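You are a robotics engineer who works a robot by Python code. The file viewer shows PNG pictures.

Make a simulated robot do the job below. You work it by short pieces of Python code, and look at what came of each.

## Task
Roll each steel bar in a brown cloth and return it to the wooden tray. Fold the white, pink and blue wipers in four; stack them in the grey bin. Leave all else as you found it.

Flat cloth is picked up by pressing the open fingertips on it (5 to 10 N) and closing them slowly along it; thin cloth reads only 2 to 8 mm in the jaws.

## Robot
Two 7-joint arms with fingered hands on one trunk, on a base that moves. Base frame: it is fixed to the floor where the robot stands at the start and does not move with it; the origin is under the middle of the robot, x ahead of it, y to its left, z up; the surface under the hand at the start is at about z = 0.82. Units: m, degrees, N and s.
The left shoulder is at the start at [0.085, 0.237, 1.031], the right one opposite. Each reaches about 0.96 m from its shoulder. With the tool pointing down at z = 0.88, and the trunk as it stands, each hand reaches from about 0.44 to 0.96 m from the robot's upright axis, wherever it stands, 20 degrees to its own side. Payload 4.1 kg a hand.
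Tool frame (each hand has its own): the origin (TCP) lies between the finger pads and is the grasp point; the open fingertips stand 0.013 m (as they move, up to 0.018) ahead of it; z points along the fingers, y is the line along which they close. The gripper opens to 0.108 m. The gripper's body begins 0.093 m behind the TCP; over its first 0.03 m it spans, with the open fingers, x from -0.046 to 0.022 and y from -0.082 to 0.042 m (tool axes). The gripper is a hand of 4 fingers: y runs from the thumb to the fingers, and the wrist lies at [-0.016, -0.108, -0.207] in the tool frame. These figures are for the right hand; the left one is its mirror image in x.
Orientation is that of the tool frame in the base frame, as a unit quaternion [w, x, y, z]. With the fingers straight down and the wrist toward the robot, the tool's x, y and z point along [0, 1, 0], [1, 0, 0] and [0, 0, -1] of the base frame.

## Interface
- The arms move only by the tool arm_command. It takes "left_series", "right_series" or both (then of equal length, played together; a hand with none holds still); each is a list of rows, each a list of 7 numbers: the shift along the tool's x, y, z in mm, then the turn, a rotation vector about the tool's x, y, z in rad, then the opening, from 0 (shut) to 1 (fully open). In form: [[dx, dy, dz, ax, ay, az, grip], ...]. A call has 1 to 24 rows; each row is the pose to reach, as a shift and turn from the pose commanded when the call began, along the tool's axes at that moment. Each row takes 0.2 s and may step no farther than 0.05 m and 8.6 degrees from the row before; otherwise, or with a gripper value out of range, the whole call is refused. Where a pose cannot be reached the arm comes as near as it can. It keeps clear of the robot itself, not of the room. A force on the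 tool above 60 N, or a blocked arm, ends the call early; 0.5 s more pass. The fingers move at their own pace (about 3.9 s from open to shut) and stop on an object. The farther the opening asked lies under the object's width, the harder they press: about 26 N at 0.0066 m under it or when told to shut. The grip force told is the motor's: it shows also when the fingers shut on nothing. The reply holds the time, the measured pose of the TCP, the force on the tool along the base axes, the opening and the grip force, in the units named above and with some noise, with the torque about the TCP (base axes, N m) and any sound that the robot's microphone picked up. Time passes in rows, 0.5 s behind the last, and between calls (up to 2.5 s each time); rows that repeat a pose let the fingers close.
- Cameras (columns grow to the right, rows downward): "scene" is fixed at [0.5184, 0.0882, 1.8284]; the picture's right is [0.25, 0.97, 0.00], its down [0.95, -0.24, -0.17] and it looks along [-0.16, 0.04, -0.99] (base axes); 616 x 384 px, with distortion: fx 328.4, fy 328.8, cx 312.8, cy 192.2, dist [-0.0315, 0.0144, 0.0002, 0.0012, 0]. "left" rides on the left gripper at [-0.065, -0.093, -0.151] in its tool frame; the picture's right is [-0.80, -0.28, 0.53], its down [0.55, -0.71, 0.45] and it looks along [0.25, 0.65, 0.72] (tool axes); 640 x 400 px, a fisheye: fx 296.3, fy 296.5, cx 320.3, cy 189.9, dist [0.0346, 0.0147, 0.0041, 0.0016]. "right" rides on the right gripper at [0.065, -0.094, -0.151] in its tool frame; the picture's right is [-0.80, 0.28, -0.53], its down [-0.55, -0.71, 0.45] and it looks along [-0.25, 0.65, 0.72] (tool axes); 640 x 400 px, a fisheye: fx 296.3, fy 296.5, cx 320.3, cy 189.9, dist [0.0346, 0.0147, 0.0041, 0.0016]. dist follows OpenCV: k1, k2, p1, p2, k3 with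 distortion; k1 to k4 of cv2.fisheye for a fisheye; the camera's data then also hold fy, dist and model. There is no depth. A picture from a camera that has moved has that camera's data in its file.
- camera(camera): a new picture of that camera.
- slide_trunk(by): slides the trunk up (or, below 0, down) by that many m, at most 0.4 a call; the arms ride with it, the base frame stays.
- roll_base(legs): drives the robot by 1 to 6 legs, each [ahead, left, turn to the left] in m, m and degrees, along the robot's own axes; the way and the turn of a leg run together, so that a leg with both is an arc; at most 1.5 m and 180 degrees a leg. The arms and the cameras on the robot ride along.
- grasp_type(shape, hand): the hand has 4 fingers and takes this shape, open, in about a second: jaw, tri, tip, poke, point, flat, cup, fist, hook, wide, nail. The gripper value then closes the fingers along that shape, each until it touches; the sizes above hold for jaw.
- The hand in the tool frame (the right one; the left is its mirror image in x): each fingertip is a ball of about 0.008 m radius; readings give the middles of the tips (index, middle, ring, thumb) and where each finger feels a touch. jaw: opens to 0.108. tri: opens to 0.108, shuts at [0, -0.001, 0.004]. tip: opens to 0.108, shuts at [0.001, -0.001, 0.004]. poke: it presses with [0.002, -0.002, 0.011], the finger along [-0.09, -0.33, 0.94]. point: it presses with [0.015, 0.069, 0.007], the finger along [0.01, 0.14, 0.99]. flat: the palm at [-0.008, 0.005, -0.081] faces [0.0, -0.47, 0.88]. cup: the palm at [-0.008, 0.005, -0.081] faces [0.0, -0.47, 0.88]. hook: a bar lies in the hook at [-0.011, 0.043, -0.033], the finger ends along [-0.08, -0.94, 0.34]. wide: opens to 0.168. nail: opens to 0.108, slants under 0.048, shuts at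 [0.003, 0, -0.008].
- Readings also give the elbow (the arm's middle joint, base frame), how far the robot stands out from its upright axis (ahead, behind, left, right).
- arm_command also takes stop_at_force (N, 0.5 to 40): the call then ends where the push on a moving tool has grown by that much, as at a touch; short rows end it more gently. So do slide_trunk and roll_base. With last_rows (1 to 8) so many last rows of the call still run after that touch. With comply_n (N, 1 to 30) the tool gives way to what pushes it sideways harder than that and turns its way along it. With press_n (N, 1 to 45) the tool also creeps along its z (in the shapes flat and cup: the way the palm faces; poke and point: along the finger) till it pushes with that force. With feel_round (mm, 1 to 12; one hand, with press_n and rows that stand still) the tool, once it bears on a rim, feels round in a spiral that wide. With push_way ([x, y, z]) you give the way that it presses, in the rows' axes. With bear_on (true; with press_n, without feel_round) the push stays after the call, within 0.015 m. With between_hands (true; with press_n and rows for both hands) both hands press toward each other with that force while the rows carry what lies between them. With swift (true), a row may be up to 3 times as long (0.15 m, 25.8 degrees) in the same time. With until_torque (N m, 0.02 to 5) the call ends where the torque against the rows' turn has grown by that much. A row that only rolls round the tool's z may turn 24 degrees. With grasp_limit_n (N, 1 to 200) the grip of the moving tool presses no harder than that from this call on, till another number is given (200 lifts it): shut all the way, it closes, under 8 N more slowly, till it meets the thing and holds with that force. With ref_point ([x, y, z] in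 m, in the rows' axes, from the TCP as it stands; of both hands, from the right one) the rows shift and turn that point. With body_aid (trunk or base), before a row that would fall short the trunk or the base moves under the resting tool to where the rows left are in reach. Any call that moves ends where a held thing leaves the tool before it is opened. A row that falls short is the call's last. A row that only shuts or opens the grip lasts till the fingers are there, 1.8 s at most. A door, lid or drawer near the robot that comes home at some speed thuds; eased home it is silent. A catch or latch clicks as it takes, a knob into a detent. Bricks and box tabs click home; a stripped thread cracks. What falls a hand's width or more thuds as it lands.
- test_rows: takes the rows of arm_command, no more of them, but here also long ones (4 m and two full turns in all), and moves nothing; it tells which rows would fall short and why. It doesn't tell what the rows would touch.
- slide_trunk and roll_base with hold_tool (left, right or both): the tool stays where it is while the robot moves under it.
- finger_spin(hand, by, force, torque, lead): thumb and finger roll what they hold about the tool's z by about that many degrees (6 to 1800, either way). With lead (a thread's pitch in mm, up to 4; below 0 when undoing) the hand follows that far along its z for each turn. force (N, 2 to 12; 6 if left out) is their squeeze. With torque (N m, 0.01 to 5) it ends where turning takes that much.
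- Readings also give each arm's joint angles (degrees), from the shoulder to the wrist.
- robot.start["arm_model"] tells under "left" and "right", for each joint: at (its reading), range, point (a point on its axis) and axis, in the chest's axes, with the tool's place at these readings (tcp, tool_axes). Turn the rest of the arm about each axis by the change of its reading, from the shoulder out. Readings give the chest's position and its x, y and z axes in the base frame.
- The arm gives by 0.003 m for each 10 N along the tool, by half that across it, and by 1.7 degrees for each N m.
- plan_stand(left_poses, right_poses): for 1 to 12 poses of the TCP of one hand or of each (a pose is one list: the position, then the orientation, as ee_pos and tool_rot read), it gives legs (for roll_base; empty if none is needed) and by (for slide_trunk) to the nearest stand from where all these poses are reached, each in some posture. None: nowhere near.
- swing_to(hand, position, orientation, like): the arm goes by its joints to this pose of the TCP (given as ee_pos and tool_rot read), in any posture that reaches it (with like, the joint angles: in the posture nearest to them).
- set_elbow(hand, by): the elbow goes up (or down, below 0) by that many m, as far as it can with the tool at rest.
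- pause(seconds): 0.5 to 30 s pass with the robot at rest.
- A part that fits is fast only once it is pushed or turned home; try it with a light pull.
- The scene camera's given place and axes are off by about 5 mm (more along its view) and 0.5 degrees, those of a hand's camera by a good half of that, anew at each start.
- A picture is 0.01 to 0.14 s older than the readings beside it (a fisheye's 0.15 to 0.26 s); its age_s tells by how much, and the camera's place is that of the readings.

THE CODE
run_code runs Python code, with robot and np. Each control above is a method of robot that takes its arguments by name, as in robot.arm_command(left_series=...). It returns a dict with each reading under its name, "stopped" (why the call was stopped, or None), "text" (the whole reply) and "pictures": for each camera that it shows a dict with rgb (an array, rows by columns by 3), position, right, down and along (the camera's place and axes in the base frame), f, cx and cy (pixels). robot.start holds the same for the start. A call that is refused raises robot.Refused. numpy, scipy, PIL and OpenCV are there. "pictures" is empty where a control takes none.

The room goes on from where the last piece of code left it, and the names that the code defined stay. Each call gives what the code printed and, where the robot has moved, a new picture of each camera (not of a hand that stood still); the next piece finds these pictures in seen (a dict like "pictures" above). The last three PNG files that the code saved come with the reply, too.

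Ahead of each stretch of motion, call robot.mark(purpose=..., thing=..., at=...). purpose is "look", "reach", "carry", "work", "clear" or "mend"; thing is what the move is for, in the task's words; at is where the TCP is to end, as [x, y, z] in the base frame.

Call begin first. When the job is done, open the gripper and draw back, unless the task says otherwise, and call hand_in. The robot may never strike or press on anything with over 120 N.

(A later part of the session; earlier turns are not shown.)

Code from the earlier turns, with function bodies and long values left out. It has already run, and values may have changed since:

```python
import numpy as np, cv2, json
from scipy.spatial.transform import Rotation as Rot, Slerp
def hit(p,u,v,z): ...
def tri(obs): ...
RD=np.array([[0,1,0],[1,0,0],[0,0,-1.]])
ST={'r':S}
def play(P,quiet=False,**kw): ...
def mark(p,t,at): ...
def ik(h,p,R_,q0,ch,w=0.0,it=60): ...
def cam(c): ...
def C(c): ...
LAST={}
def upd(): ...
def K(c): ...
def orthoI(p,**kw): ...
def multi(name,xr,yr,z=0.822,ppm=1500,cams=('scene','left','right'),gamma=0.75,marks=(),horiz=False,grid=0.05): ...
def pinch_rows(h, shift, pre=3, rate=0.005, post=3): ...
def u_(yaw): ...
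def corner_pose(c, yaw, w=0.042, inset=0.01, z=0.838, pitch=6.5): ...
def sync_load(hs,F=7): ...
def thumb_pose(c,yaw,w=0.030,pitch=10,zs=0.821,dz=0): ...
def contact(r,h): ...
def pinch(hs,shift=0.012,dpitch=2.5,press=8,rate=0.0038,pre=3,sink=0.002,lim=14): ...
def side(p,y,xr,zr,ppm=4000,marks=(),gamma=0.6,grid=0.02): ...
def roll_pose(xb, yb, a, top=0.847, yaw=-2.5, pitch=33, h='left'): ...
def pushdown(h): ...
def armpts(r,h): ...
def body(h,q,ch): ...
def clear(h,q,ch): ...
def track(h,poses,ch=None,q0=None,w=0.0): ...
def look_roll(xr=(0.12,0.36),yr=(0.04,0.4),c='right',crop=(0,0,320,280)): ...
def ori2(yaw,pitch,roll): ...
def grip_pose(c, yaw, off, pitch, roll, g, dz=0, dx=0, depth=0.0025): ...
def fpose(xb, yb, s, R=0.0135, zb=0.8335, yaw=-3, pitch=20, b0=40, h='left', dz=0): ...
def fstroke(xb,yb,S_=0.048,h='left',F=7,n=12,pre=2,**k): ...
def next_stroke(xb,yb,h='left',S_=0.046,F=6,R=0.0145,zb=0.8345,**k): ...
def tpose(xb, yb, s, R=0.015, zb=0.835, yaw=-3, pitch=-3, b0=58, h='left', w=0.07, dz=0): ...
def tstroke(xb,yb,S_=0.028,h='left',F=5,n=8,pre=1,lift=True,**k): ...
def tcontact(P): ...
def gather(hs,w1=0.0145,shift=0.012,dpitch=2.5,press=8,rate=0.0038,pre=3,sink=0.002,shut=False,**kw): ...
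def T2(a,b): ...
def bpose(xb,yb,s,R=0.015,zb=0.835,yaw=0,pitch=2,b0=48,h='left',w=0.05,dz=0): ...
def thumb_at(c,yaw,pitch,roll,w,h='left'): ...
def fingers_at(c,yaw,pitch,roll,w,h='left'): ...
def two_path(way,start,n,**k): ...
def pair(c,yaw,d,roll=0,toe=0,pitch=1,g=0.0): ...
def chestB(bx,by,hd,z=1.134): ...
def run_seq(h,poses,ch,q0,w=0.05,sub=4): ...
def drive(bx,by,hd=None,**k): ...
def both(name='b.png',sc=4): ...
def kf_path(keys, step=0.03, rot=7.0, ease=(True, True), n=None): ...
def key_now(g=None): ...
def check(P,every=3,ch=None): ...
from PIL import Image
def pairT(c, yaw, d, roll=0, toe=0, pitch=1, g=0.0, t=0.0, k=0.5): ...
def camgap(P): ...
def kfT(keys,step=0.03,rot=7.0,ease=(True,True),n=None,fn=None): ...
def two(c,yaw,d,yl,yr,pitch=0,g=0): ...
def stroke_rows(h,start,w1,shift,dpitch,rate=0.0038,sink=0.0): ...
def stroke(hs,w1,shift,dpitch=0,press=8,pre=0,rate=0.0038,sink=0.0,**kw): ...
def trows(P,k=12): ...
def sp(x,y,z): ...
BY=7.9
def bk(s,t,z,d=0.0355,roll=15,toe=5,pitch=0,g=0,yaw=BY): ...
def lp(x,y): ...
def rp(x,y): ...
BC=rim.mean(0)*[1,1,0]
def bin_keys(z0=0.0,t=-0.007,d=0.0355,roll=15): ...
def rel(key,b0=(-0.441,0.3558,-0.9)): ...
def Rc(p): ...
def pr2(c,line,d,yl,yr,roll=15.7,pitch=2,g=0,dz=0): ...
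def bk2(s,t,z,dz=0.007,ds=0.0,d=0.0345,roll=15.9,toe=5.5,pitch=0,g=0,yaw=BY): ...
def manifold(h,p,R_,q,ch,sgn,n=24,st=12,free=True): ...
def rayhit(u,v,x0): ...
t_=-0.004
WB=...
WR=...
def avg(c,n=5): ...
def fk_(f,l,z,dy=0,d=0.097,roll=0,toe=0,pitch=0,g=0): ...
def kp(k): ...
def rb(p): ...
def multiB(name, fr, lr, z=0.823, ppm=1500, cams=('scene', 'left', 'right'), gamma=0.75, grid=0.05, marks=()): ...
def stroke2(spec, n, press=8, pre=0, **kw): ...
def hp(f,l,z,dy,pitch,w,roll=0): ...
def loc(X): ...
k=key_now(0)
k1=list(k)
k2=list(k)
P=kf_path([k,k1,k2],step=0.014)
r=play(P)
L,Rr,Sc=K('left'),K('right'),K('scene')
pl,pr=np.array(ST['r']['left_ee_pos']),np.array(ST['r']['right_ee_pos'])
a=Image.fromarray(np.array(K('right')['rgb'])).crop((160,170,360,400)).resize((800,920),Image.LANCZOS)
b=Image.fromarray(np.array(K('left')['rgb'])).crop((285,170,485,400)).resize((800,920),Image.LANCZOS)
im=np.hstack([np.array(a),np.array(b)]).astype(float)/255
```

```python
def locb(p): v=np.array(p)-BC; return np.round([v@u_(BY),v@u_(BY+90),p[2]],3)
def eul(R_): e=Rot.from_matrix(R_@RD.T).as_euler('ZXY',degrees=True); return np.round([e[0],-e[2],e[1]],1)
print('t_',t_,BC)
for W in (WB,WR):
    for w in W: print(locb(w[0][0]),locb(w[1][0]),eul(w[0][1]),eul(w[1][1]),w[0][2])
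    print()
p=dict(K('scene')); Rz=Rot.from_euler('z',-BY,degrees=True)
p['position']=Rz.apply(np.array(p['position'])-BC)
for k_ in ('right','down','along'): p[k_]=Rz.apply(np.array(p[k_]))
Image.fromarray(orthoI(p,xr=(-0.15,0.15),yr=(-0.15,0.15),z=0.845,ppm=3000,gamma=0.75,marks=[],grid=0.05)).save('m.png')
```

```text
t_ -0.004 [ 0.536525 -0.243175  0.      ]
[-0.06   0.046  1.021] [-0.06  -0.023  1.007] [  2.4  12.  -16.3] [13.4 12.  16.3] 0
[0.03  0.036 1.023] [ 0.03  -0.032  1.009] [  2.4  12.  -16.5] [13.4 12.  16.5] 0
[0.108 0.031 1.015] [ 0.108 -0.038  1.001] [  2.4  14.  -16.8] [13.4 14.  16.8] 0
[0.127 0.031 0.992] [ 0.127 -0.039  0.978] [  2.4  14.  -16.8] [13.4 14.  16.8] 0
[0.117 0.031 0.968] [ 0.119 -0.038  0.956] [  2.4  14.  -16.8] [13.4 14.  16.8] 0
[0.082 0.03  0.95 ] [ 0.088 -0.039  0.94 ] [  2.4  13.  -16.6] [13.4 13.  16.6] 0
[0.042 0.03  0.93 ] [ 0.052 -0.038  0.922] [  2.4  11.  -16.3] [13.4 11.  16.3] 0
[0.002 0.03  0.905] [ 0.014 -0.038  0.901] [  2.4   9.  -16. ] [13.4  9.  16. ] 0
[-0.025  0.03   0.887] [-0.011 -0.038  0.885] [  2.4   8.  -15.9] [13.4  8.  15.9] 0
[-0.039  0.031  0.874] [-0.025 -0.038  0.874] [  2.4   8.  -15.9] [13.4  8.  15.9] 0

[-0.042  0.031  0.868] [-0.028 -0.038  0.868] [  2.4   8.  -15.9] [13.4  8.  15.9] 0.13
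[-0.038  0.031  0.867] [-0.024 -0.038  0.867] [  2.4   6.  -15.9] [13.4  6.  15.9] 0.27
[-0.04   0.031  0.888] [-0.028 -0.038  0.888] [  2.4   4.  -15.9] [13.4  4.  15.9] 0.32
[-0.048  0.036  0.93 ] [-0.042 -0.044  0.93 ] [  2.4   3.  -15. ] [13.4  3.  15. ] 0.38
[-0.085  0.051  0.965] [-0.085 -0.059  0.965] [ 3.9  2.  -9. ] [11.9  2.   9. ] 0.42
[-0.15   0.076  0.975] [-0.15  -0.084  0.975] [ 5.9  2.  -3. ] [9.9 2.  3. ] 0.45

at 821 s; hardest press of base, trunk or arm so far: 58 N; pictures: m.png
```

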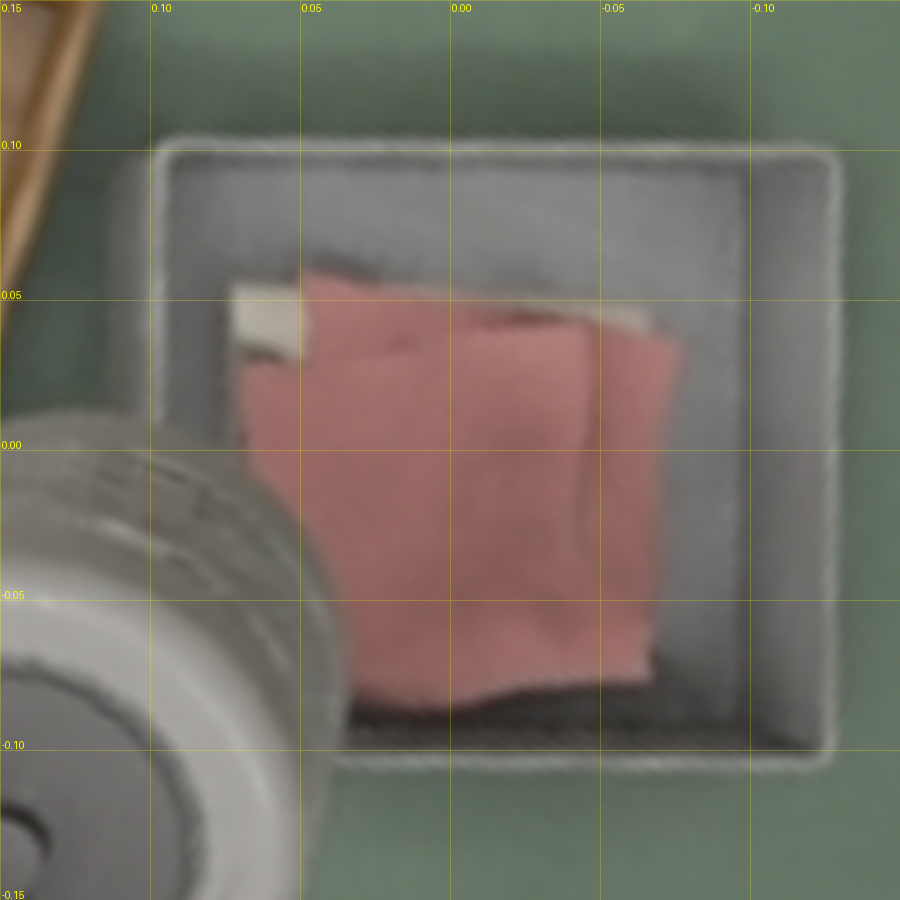

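```python
k=key_now(0); k1=list(k); k1[2]=1.018; k1[7]=12; k1[0]-=0.004; k1[1]-=0.004; k1[5]=17.9; k1[4]=0.0262
P=kf_path([k,k1],step=0.02)
print(len(P['left']),camgap(P)); check(P)
mark('carry','blue wiper',P['right'][-1][0])
r=play(P)
for h in ('left','right'): print(h,r[h+'_fingertips'])
```

```text
7 0.03217086462266882
left err 0.0000 margin [(14, 3), (11, 3), (10, 3)] clear 0.084 [ 63.  43. -53. 134.  33. -96.  97.]
right err 0.0000 margin [(29, 7), (31, 3), (31, 3)] clear 0.227 [ 104.   57.  -90.  113. -120.   48.  -87.]
t 822.7 stopped: None | base [-0.1096, 0.0383, 35.1] chest z 1.131
  left [0.3625, 0.417, 1.0163] yaw/pitch/roll [ 37.   11.3 -18.3] F [-0.4, -0.1, -1.2] T [-0.11, -0.47, -0.26] w 0.0085 gf 13.9 elb [0.009, 0.586, 0.988] q [56.1, 34.5, -44.1, 132.1, 28.7, -102.8, 87.3]
  right [0.3983, 0.3764, 1.0155] yaw/pitch/roll [47.4 11.6 17.8] F [-2.1, 2.2, -1.5] T [0.33, -0.06, -0.04] w 0.0043 gf 6.3 elb [0.444, -0.067, 1.327] q [110.9, 55.9, -98.6, 113.1, -120.6, 43.6, -81.9]
  * left joints allow a turn about the tool's z of [270.0, -70.0]
  * right joints allow a turn about the tool's z of [40.0, -170.0]
  * hardest press of base, trunk or arm so far 58 N
  * stops so far 1
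left [[-0.0088, 0.0109, 0.004], [0.0101, 0.0106, 0.004], [0.0274, 0.0173, -0.0013], [-0.002, -0.0036, 0.0017]]
right [[0.0089, 0.0091, 0.0041], [-0.0086, 0.0108, 0.0033], [-0.0273, 0.0121, 0.0002], [0.0016, -0.0062, 0.0015]]
at 823 s; hardest press of base, trunk or arm so far: 58 N; pictures: scene, right, left
```

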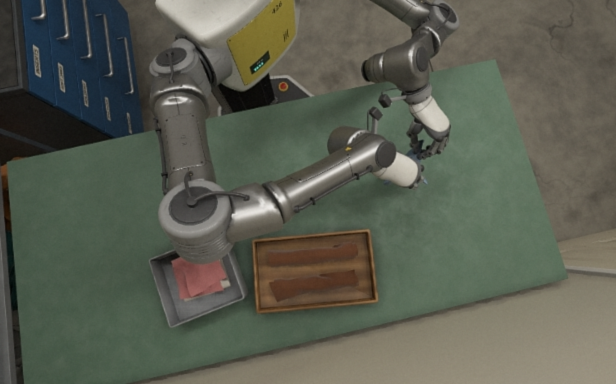

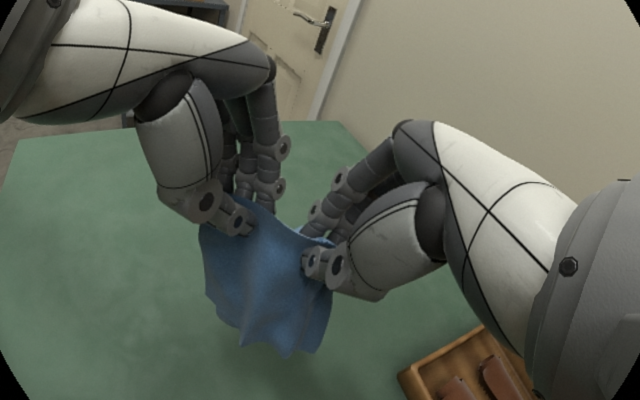

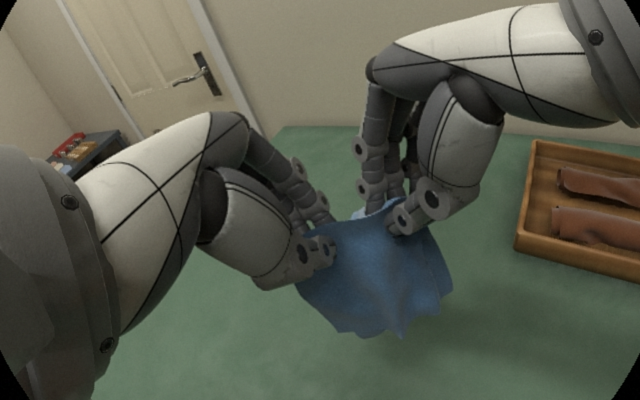

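```python
both('b.png'); avg('scene',3)
im=np.array(K('scene')['rgb']); Image.fromarray(im).crop((340,110,480,230)).resize((1120,960),Image.LANCZOS).save('s.png')
```

```text
at 823 s; hardest press of base, trunk or arm so far: 58 N; pictures: b.png, s.png
```

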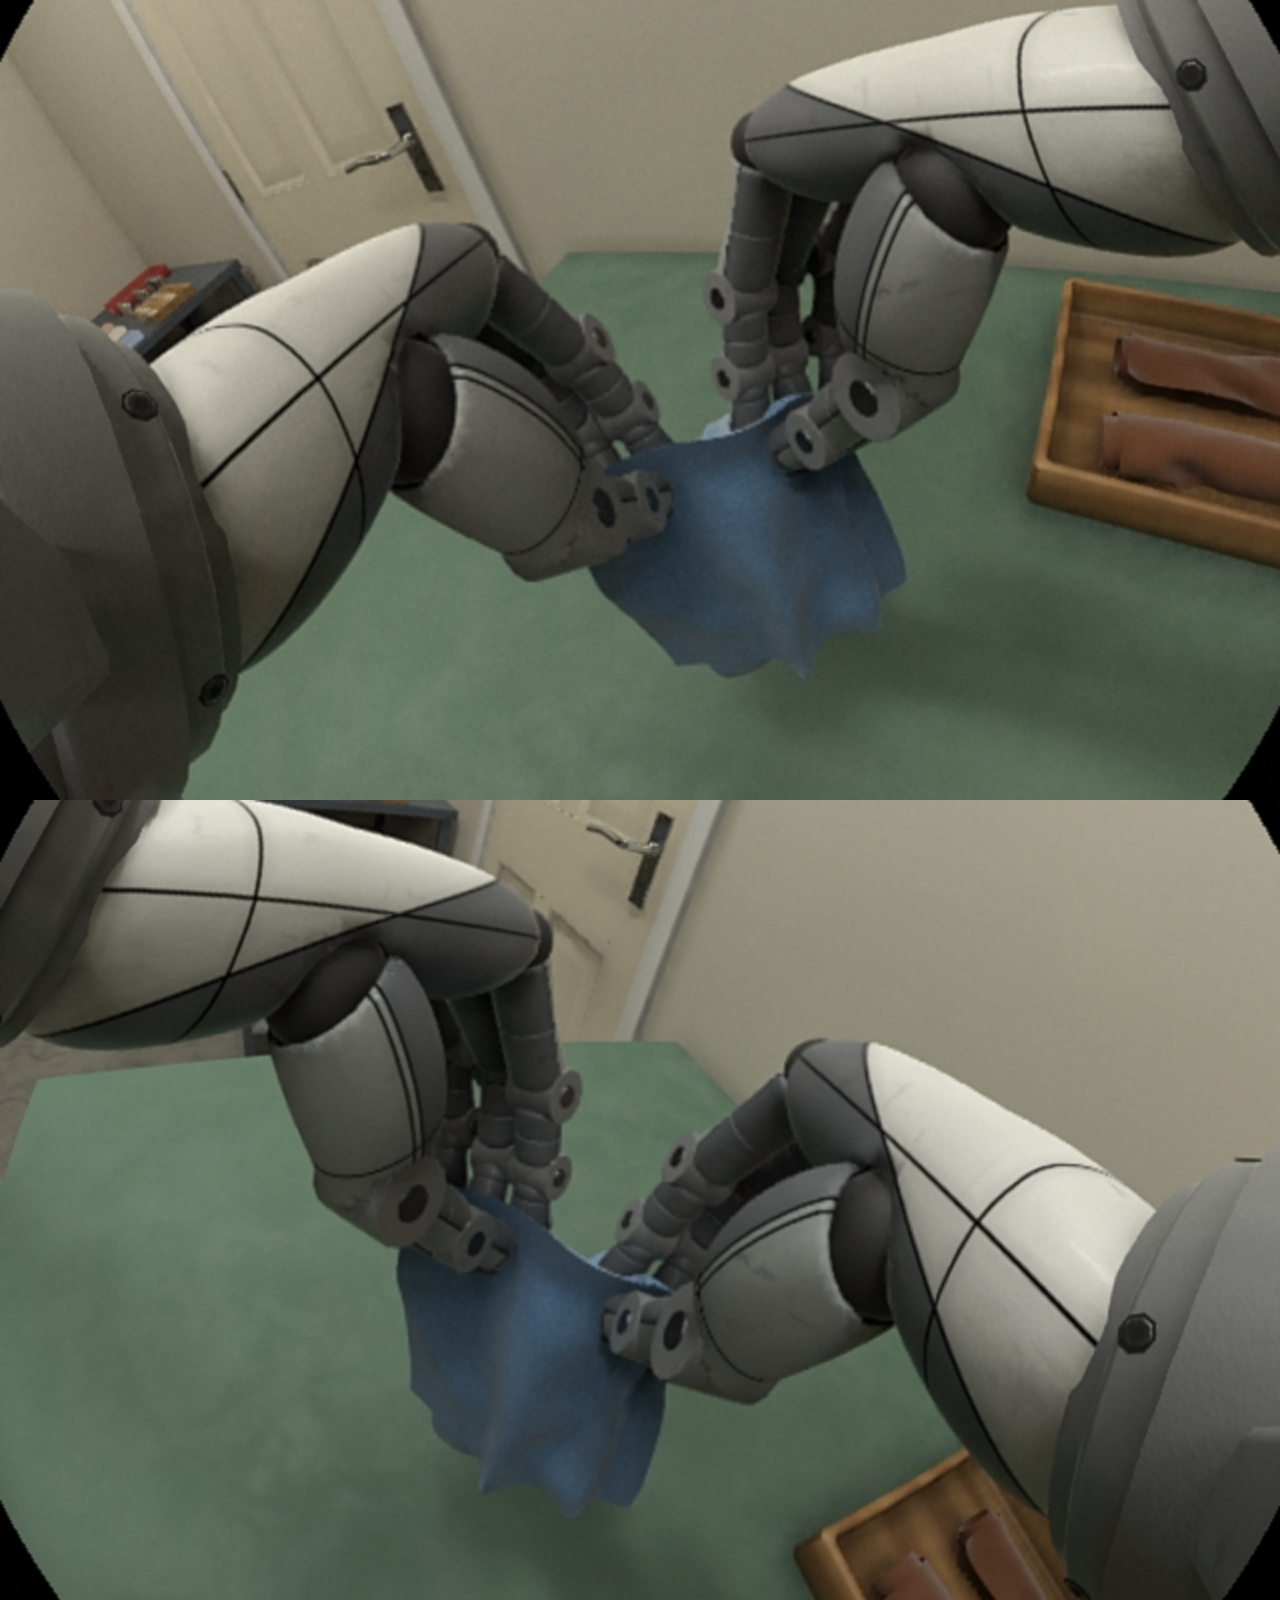

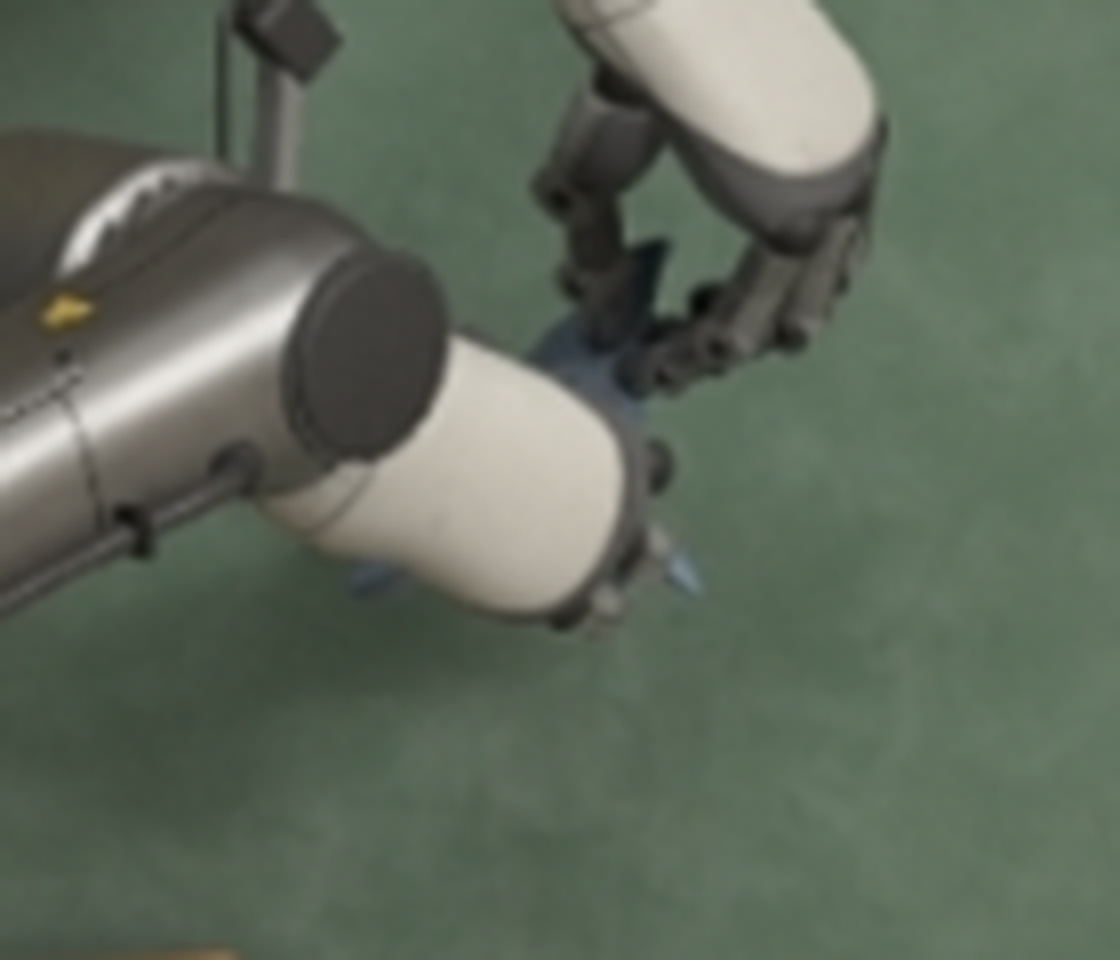

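```python
mark('carry','blue wiper',[0.403,-0.243,1.016])
r=drive(-0.205,-0.26,3.0)
for h in ('left','right'): print(h,r[h+'_fingertips'],locb(np.array(r[h+'_ee_pos'])))
print(np.round(key_now(0),4))
```

```text
t 825.7 stopped: None | base [-0.2002, -0.2605, 3.7] chest z 1.131
  left [0.3959, -0.1861, 1.016] yaw/pitch/roll [  5.4  11.2 -18.3] F [-0.5, 0.7, -0.1] T [-0.36, -0.02, -0.17] w 0.0085 gf 13.6 elb [0.183, 0.143, 0.988] q [56.1, 34.5, -44.1, 132.1, 28.7, -102.8, 87.3]
  right [0.4051, -0.2394, 1.015] yaw/pitch/roll [15.8 11.7 17.8] F [-0.2, 2.3, -0.1] T [0.17, 0.02, 0.08] w 0.0028 gf 6.3 elb [0.211, -0.642, 1.327] q [110.8, 55.9, -98.6, 113.1, -120.6, 43.6, -81.9]
  * hardest press of base, trunk or arm so far 58 N
  * stops so far 1
left [[-0.0088, 0.0109, 0.004], [0.0101, 0.0106, 0.004], [0.0274, 0.0173, -0.0013], [-0.002, -0.0036, 0.0017]] [-0.131  0.076  1.016]
right [[0.0089, 0.0091, 0.0041], [-0.0108, 0.0109, 0.0037], [-0.0273, 0.0121, 0.0002], [0.0006, -0.0062, 0.0021]] [-0.13   0.022  1.015]
[ 0.4005 -0.2128  1.0155  9.7932  0.027  18.0417  5.2234 11.4654  0.    ]
at 826 s; hardest press of base, trunk or arm so far: 58 N; pictures: scene, right, left
```

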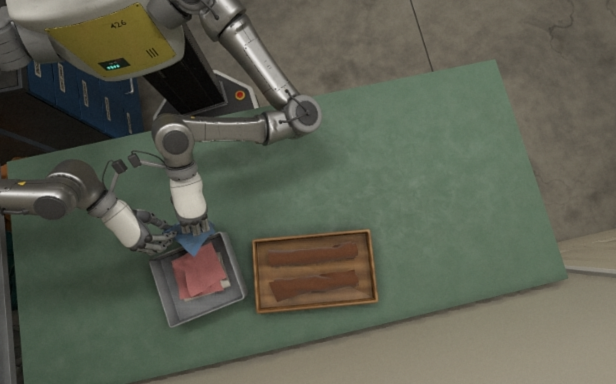

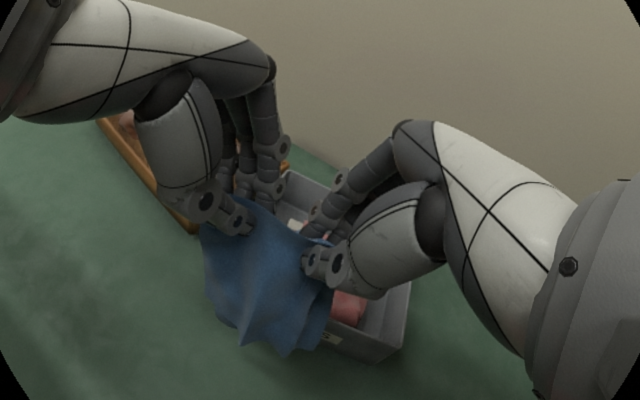

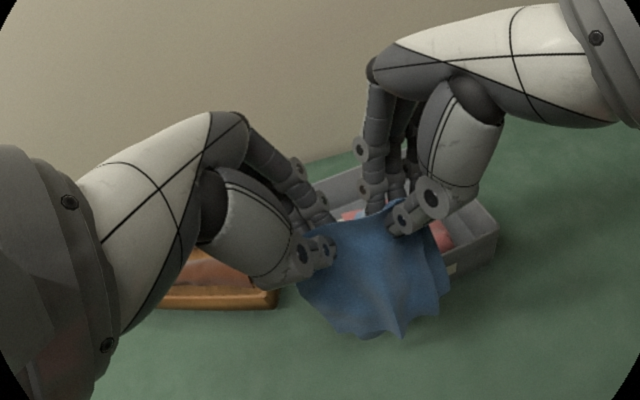

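```python
avg('scene',4); LAST['left']=seen['left']; LAST['right']=seen['right']
im=np.array(K('scene')['rgb']); Image.fromarray((255*(im/255.)**0.7).astype(np.uint8)).crop((130,190,250,300)).resize((1080,990),Image.LANCZOS).save('s.png')
def binview(name,z=0.845,xr=(-0.17,0.15),yr=(-0.15,0.15),cams=('scene',),ppm=3000):
    ims=[]
    for c_ in cams:
        p=dict(K(c_)); Rz=Rot.from_euler('z',-BY,degrees=True)
        p['position']=Rz.apply(np.array(p['position'])-BC)
        for k_ in ('right','down','along'): p[k_]=Rz.apply(np.array(p[k_]))
        ims.append(orthoI(p,xr=xr,yr=yr,z=z,ppm=ppm,gamma=0.7,marks=[],grid=0.05))
    Image.fromarray(np.hstack(ims)).save(name)
binview('m.png',z=0.96,xr=(-0.22,0.05),yr=(-0.1,0.17))
```

```text
at 827 s; hardest press of base, trunk or arm so far: 58 N; pictures: s.png, m.png
```

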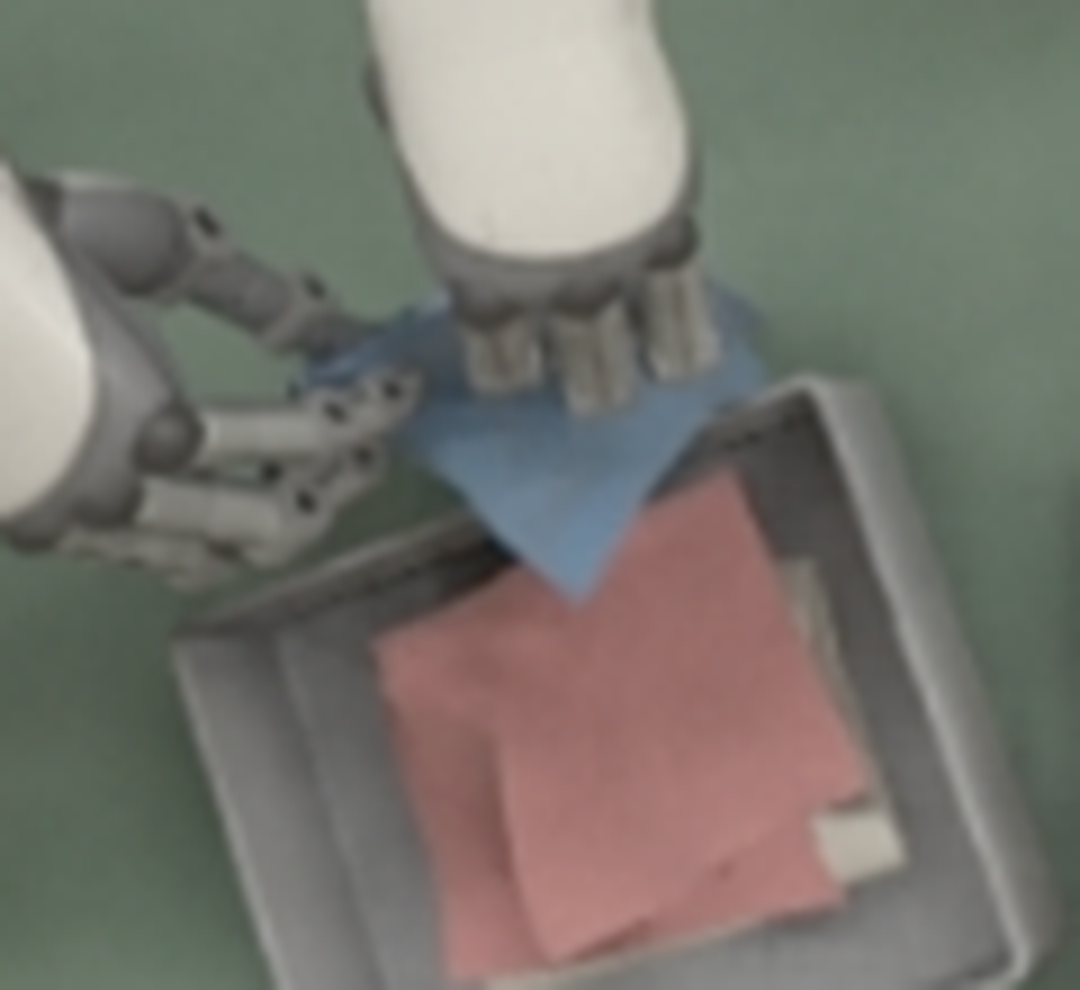

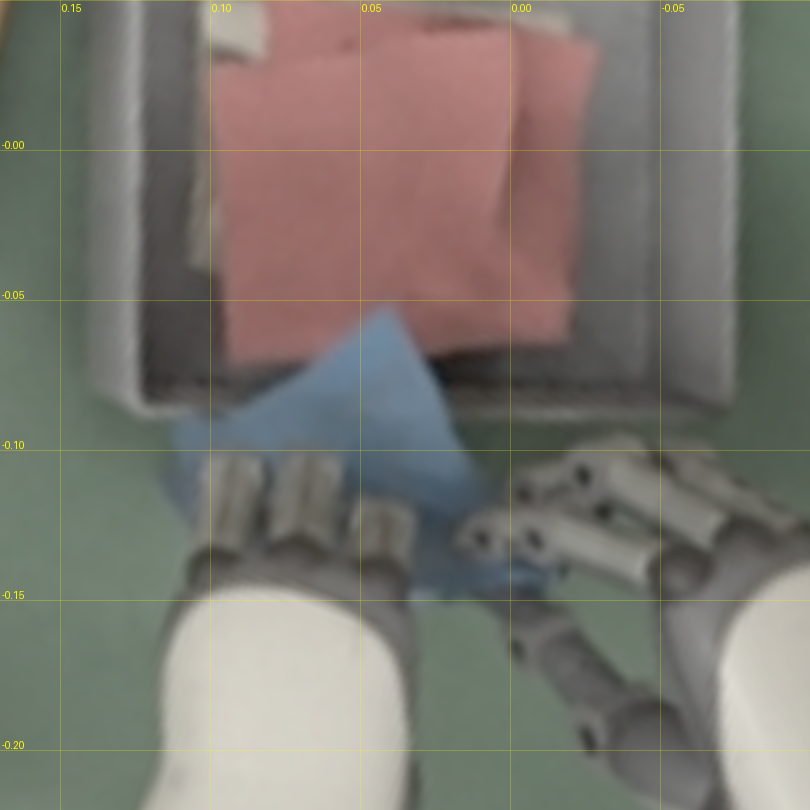

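```python
tt=0.004
def bq(s,z,pitch,t=tt,g=0,d=0.027,roll=18.0,toe=5.3,yaw=BY): return bk(s,t,z,d,roll,toe,pitch,g,yaw)
keys=[key_now(0),bq(-0.05,1.021,12,0.024),bq(0.04,1.022,12,0.008),bq(0.118,1.014,14),bq(0.138,0.988,14),bq(0.124,0.962,14),bq(0.087,0.946,13),bq(0.047,0.929,11)]
P=kf_path(keys,step=0.022)
print(len(P['left']),camgap(P)); check(P,every=2); trows(P)
keys2=[keys[-1],bq(0.008,0.909,9),bq(-0.022,0.894,8),bq(-0.04,0.884,8)]
```

```text
20 0.030660319729564556
left err 0.0000 margin [(14, 3), (21, 3), (29, 5), (36, 5), (42, 5), (48, 5), (46, 7), (47, 7), (50, 5), (49, 5), (49, 5)] clear 0.105 [ 65.  33. -59.  93.  31. -66.  81.]
right err 0.0000 margin [(32, 7), (29, 7), (26, 7), (24, 7), (23, 7), (22, 7), (21, 7), (18, 7), (18, 7), (18, 7), (19, 7)] clear 0.141 [  91.   46.  -92.   74. -106.   31. -118.]
every row is in reach
left fingertips at the last pose, as now bent (base frame): [[0.59, -0.214, 0.93], [0.589, -0.196, 0.925], [0.593, -0.178, 0.925], [0.575, -0.208, 0.928]]
right fingertips at the last pose, as now bent (base frame): [[0.593, -0.248, 0.93], [0.598, -0.266, 0.924], [0.603, -0.282, 0.923], [0.58, -0.259, 0.927]]
at 827 s; hardest press of base, trunk or arm so far: 58 N; pictures: scene
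```

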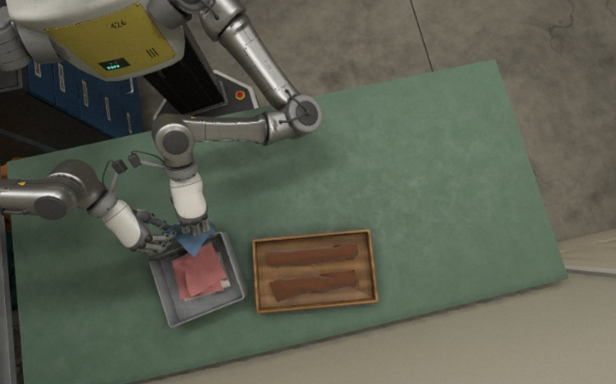

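```python
for k in keys[1:]: k[5]=18.3; k[6]=5.7
P=kf_path(keys,step=0.022); print(camgap(P))
mark('carry','blue wiper',P['right'][-1][0])
r=play(P)
```

```text
0.033449510286279134
t 831.8 stopped: None | base [-0.2002, -0.2604, 3.7] chest z 1.1312
  left [0.5787, -0.2058, 0.9295] yaw/pitch/roll [  2.5  11.  -18.1] F [1.7, 1.4, -1.0] T [-0.35, 0.02, -0.26] w 0.0085 gf 14.1 elb [0.203, 0.089, 0.981] q [58.8, 26.4, -47.7, 92.2, 26.2, -71.6, 71.6]
  right [0.5858, -0.2594, 0.9295] yaw/pitch/roll [13.5 11.1 18.4] F [1.5, 0.4, -0.8] T [0.16, 0.27, 0.13] w 0.0 gf 5.9 elb [0.262, -0.596, 1.24] q [98.2, 44.6, -105.1, 74.2, -99.9, 23.0, -115.0]
  * left joints allow a turn about the tool's z of [120.0, -30.0]
  * right joints allow a turn about the tool's z of [110.0, 0.0]
  * hardest press of base, trunk or arm so far 58 N
  * stops so far 1
at 832 s; hardest press of base, trunk or arm so far: 58 N; pictures: scene, right, left
```

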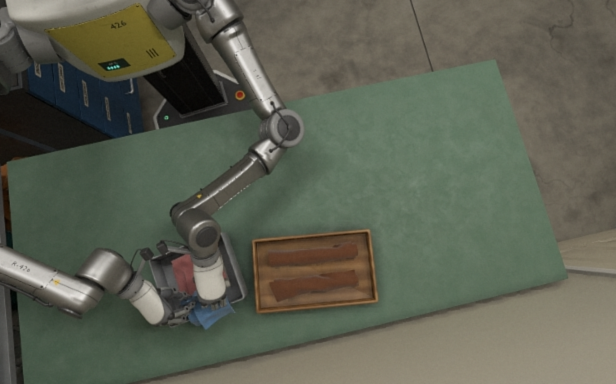

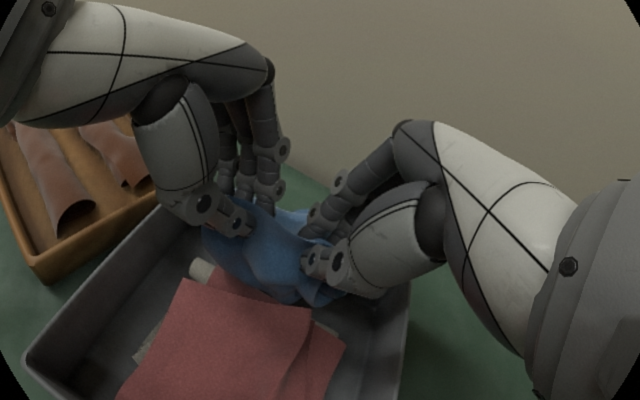

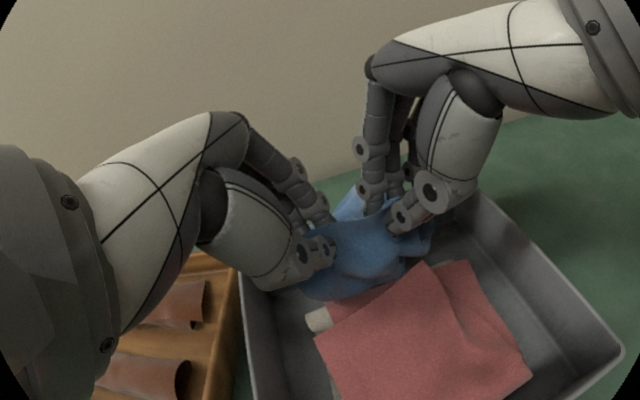

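```python
both('b.png'); avg('scene',3); binview('m.png',z=0.89,xr=(-0.12,0.2))
```

```text
at 832 s; hardest press of base, trunk or arm so far: 58 N; pictures: b.png, m.png
```

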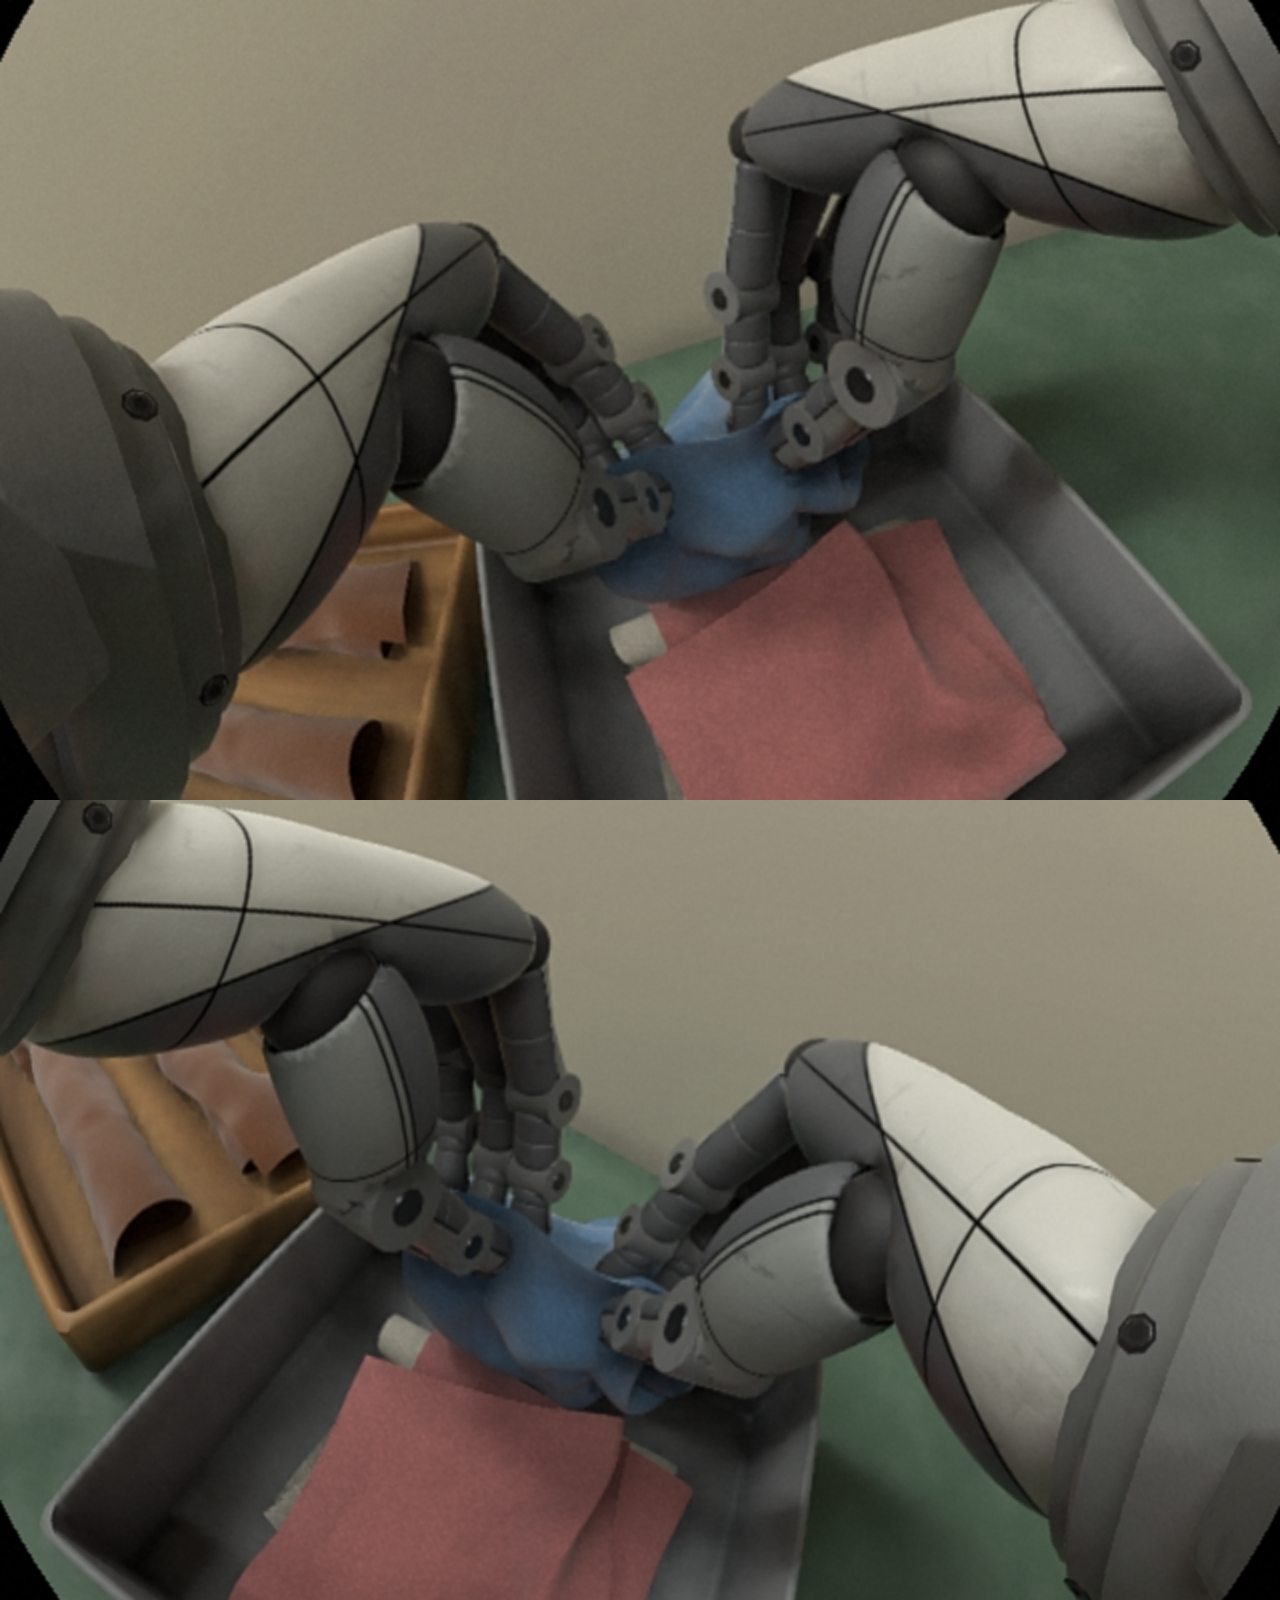

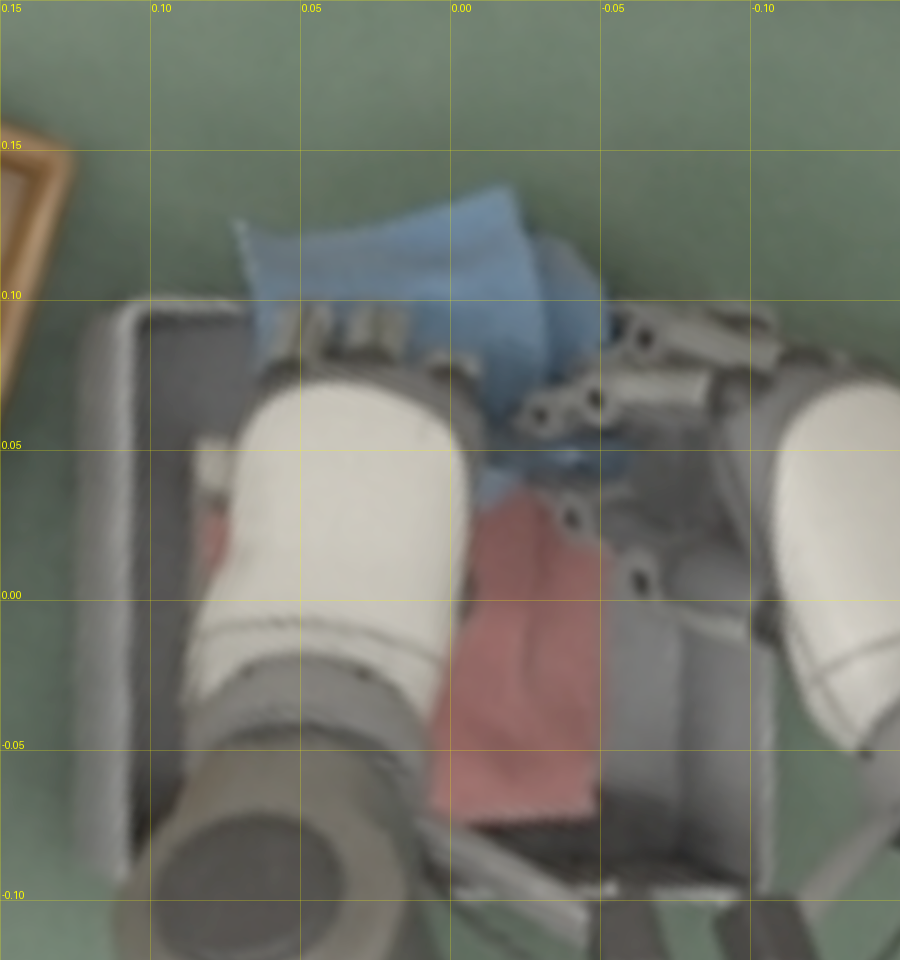

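```python
keys2=[key_now(0),bq(0.008,0.911,10,0.001,roll=18.3,toe=5.7),bq(-0.024,0.896,9,-0.001,roll=18.2,toe=5.6),bq(-0.044,0.886,8,-0.002,roll=18.1,toe=5.5)]
P=kf_path(keys2,step=0.016); print(len(P['left']),camgap(P)); check(P,every=2)
mark('carry','blue wiper',P['right'][-1][0])
r=play(P)
```

```text
8 0.03675635457673047
left err 0.0000 margin [(42, 5), (40, 5), (38, 5), (36, 3), (36, 3)] clear 0.062 [ 53.  30. -54. 108.  23. -78.  82.]
right err 0.0000 margin [(12, 7), (15, 7), (18, 7), (22, 7), (23, 7)] clear 0.11 [  89.   52.  -93.   94. -122.   36.  -99.]
t 833.9 stopped: None | base [-0.2002, -0.2604, 3.7] chest z 1.1302
  left [0.4886, -0.2245, 0.8867] yaw/pitch/roll [  2.6   8.  -18. ] F [1.6, 1.5, -0.2] T [-0.38, 0.29, -0.19] w 0.0086 gf 14.3 elb [0.171, 0.106, 0.935] q [50.7, 27.1, -50.4, 107.4, 21.4, -80.0, 77.8]
  right [0.4963, -0.278, 0.8867] yaw/pitch/roll [13.4  8.1 18.3] F [-0.2, 1.1, -2.4] T [0.35, -0.22, 0.15] w 0.0 gf 6.0 elb [0.248, -0.638, 1.235] q [95.8, 50.9, -102.2, 94.3, -123.1, 30.5, -91.8]
  * left joints allow a turn about the tool's z of [230.0, -30.0]
  * right joints allow a turn about the tool's z of [360.0, -160.0]
  * hardest press of base, trunk or arm so far 58 N
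  * stops so far 1
at 834 s; hardest press of base, trunk or arm so far: 58 N; pictures: scene, right, left
```

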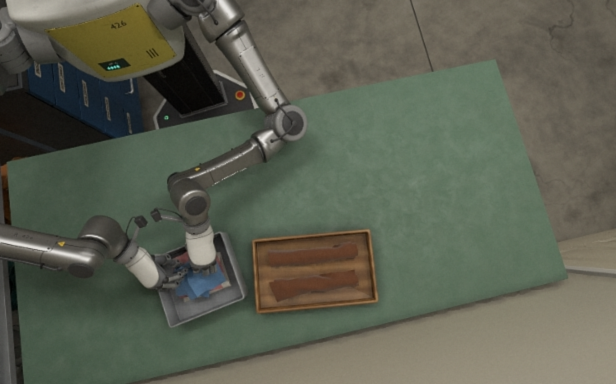

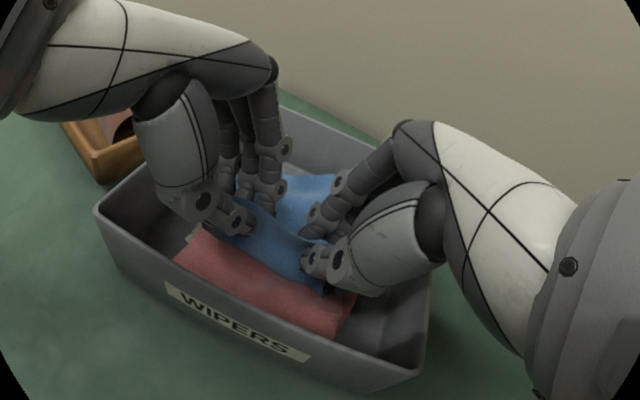

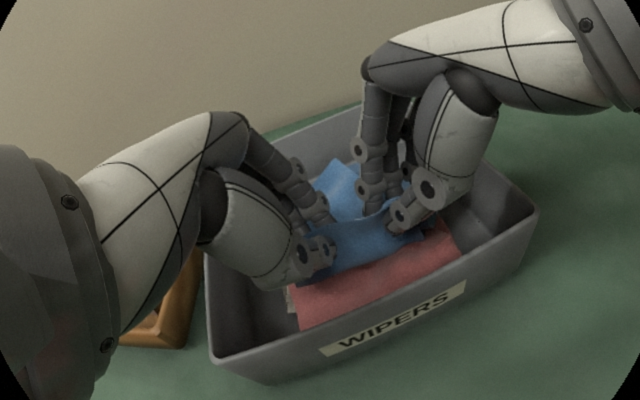

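```python
both('b.png'); avg('scene',3); binview('m.png',z=0.86,xr=(-0.15,0.15))
```

```text
at 834 s; hardest press of base, trunk or arm so far: 58 N; pictures: b.png, m.png
```

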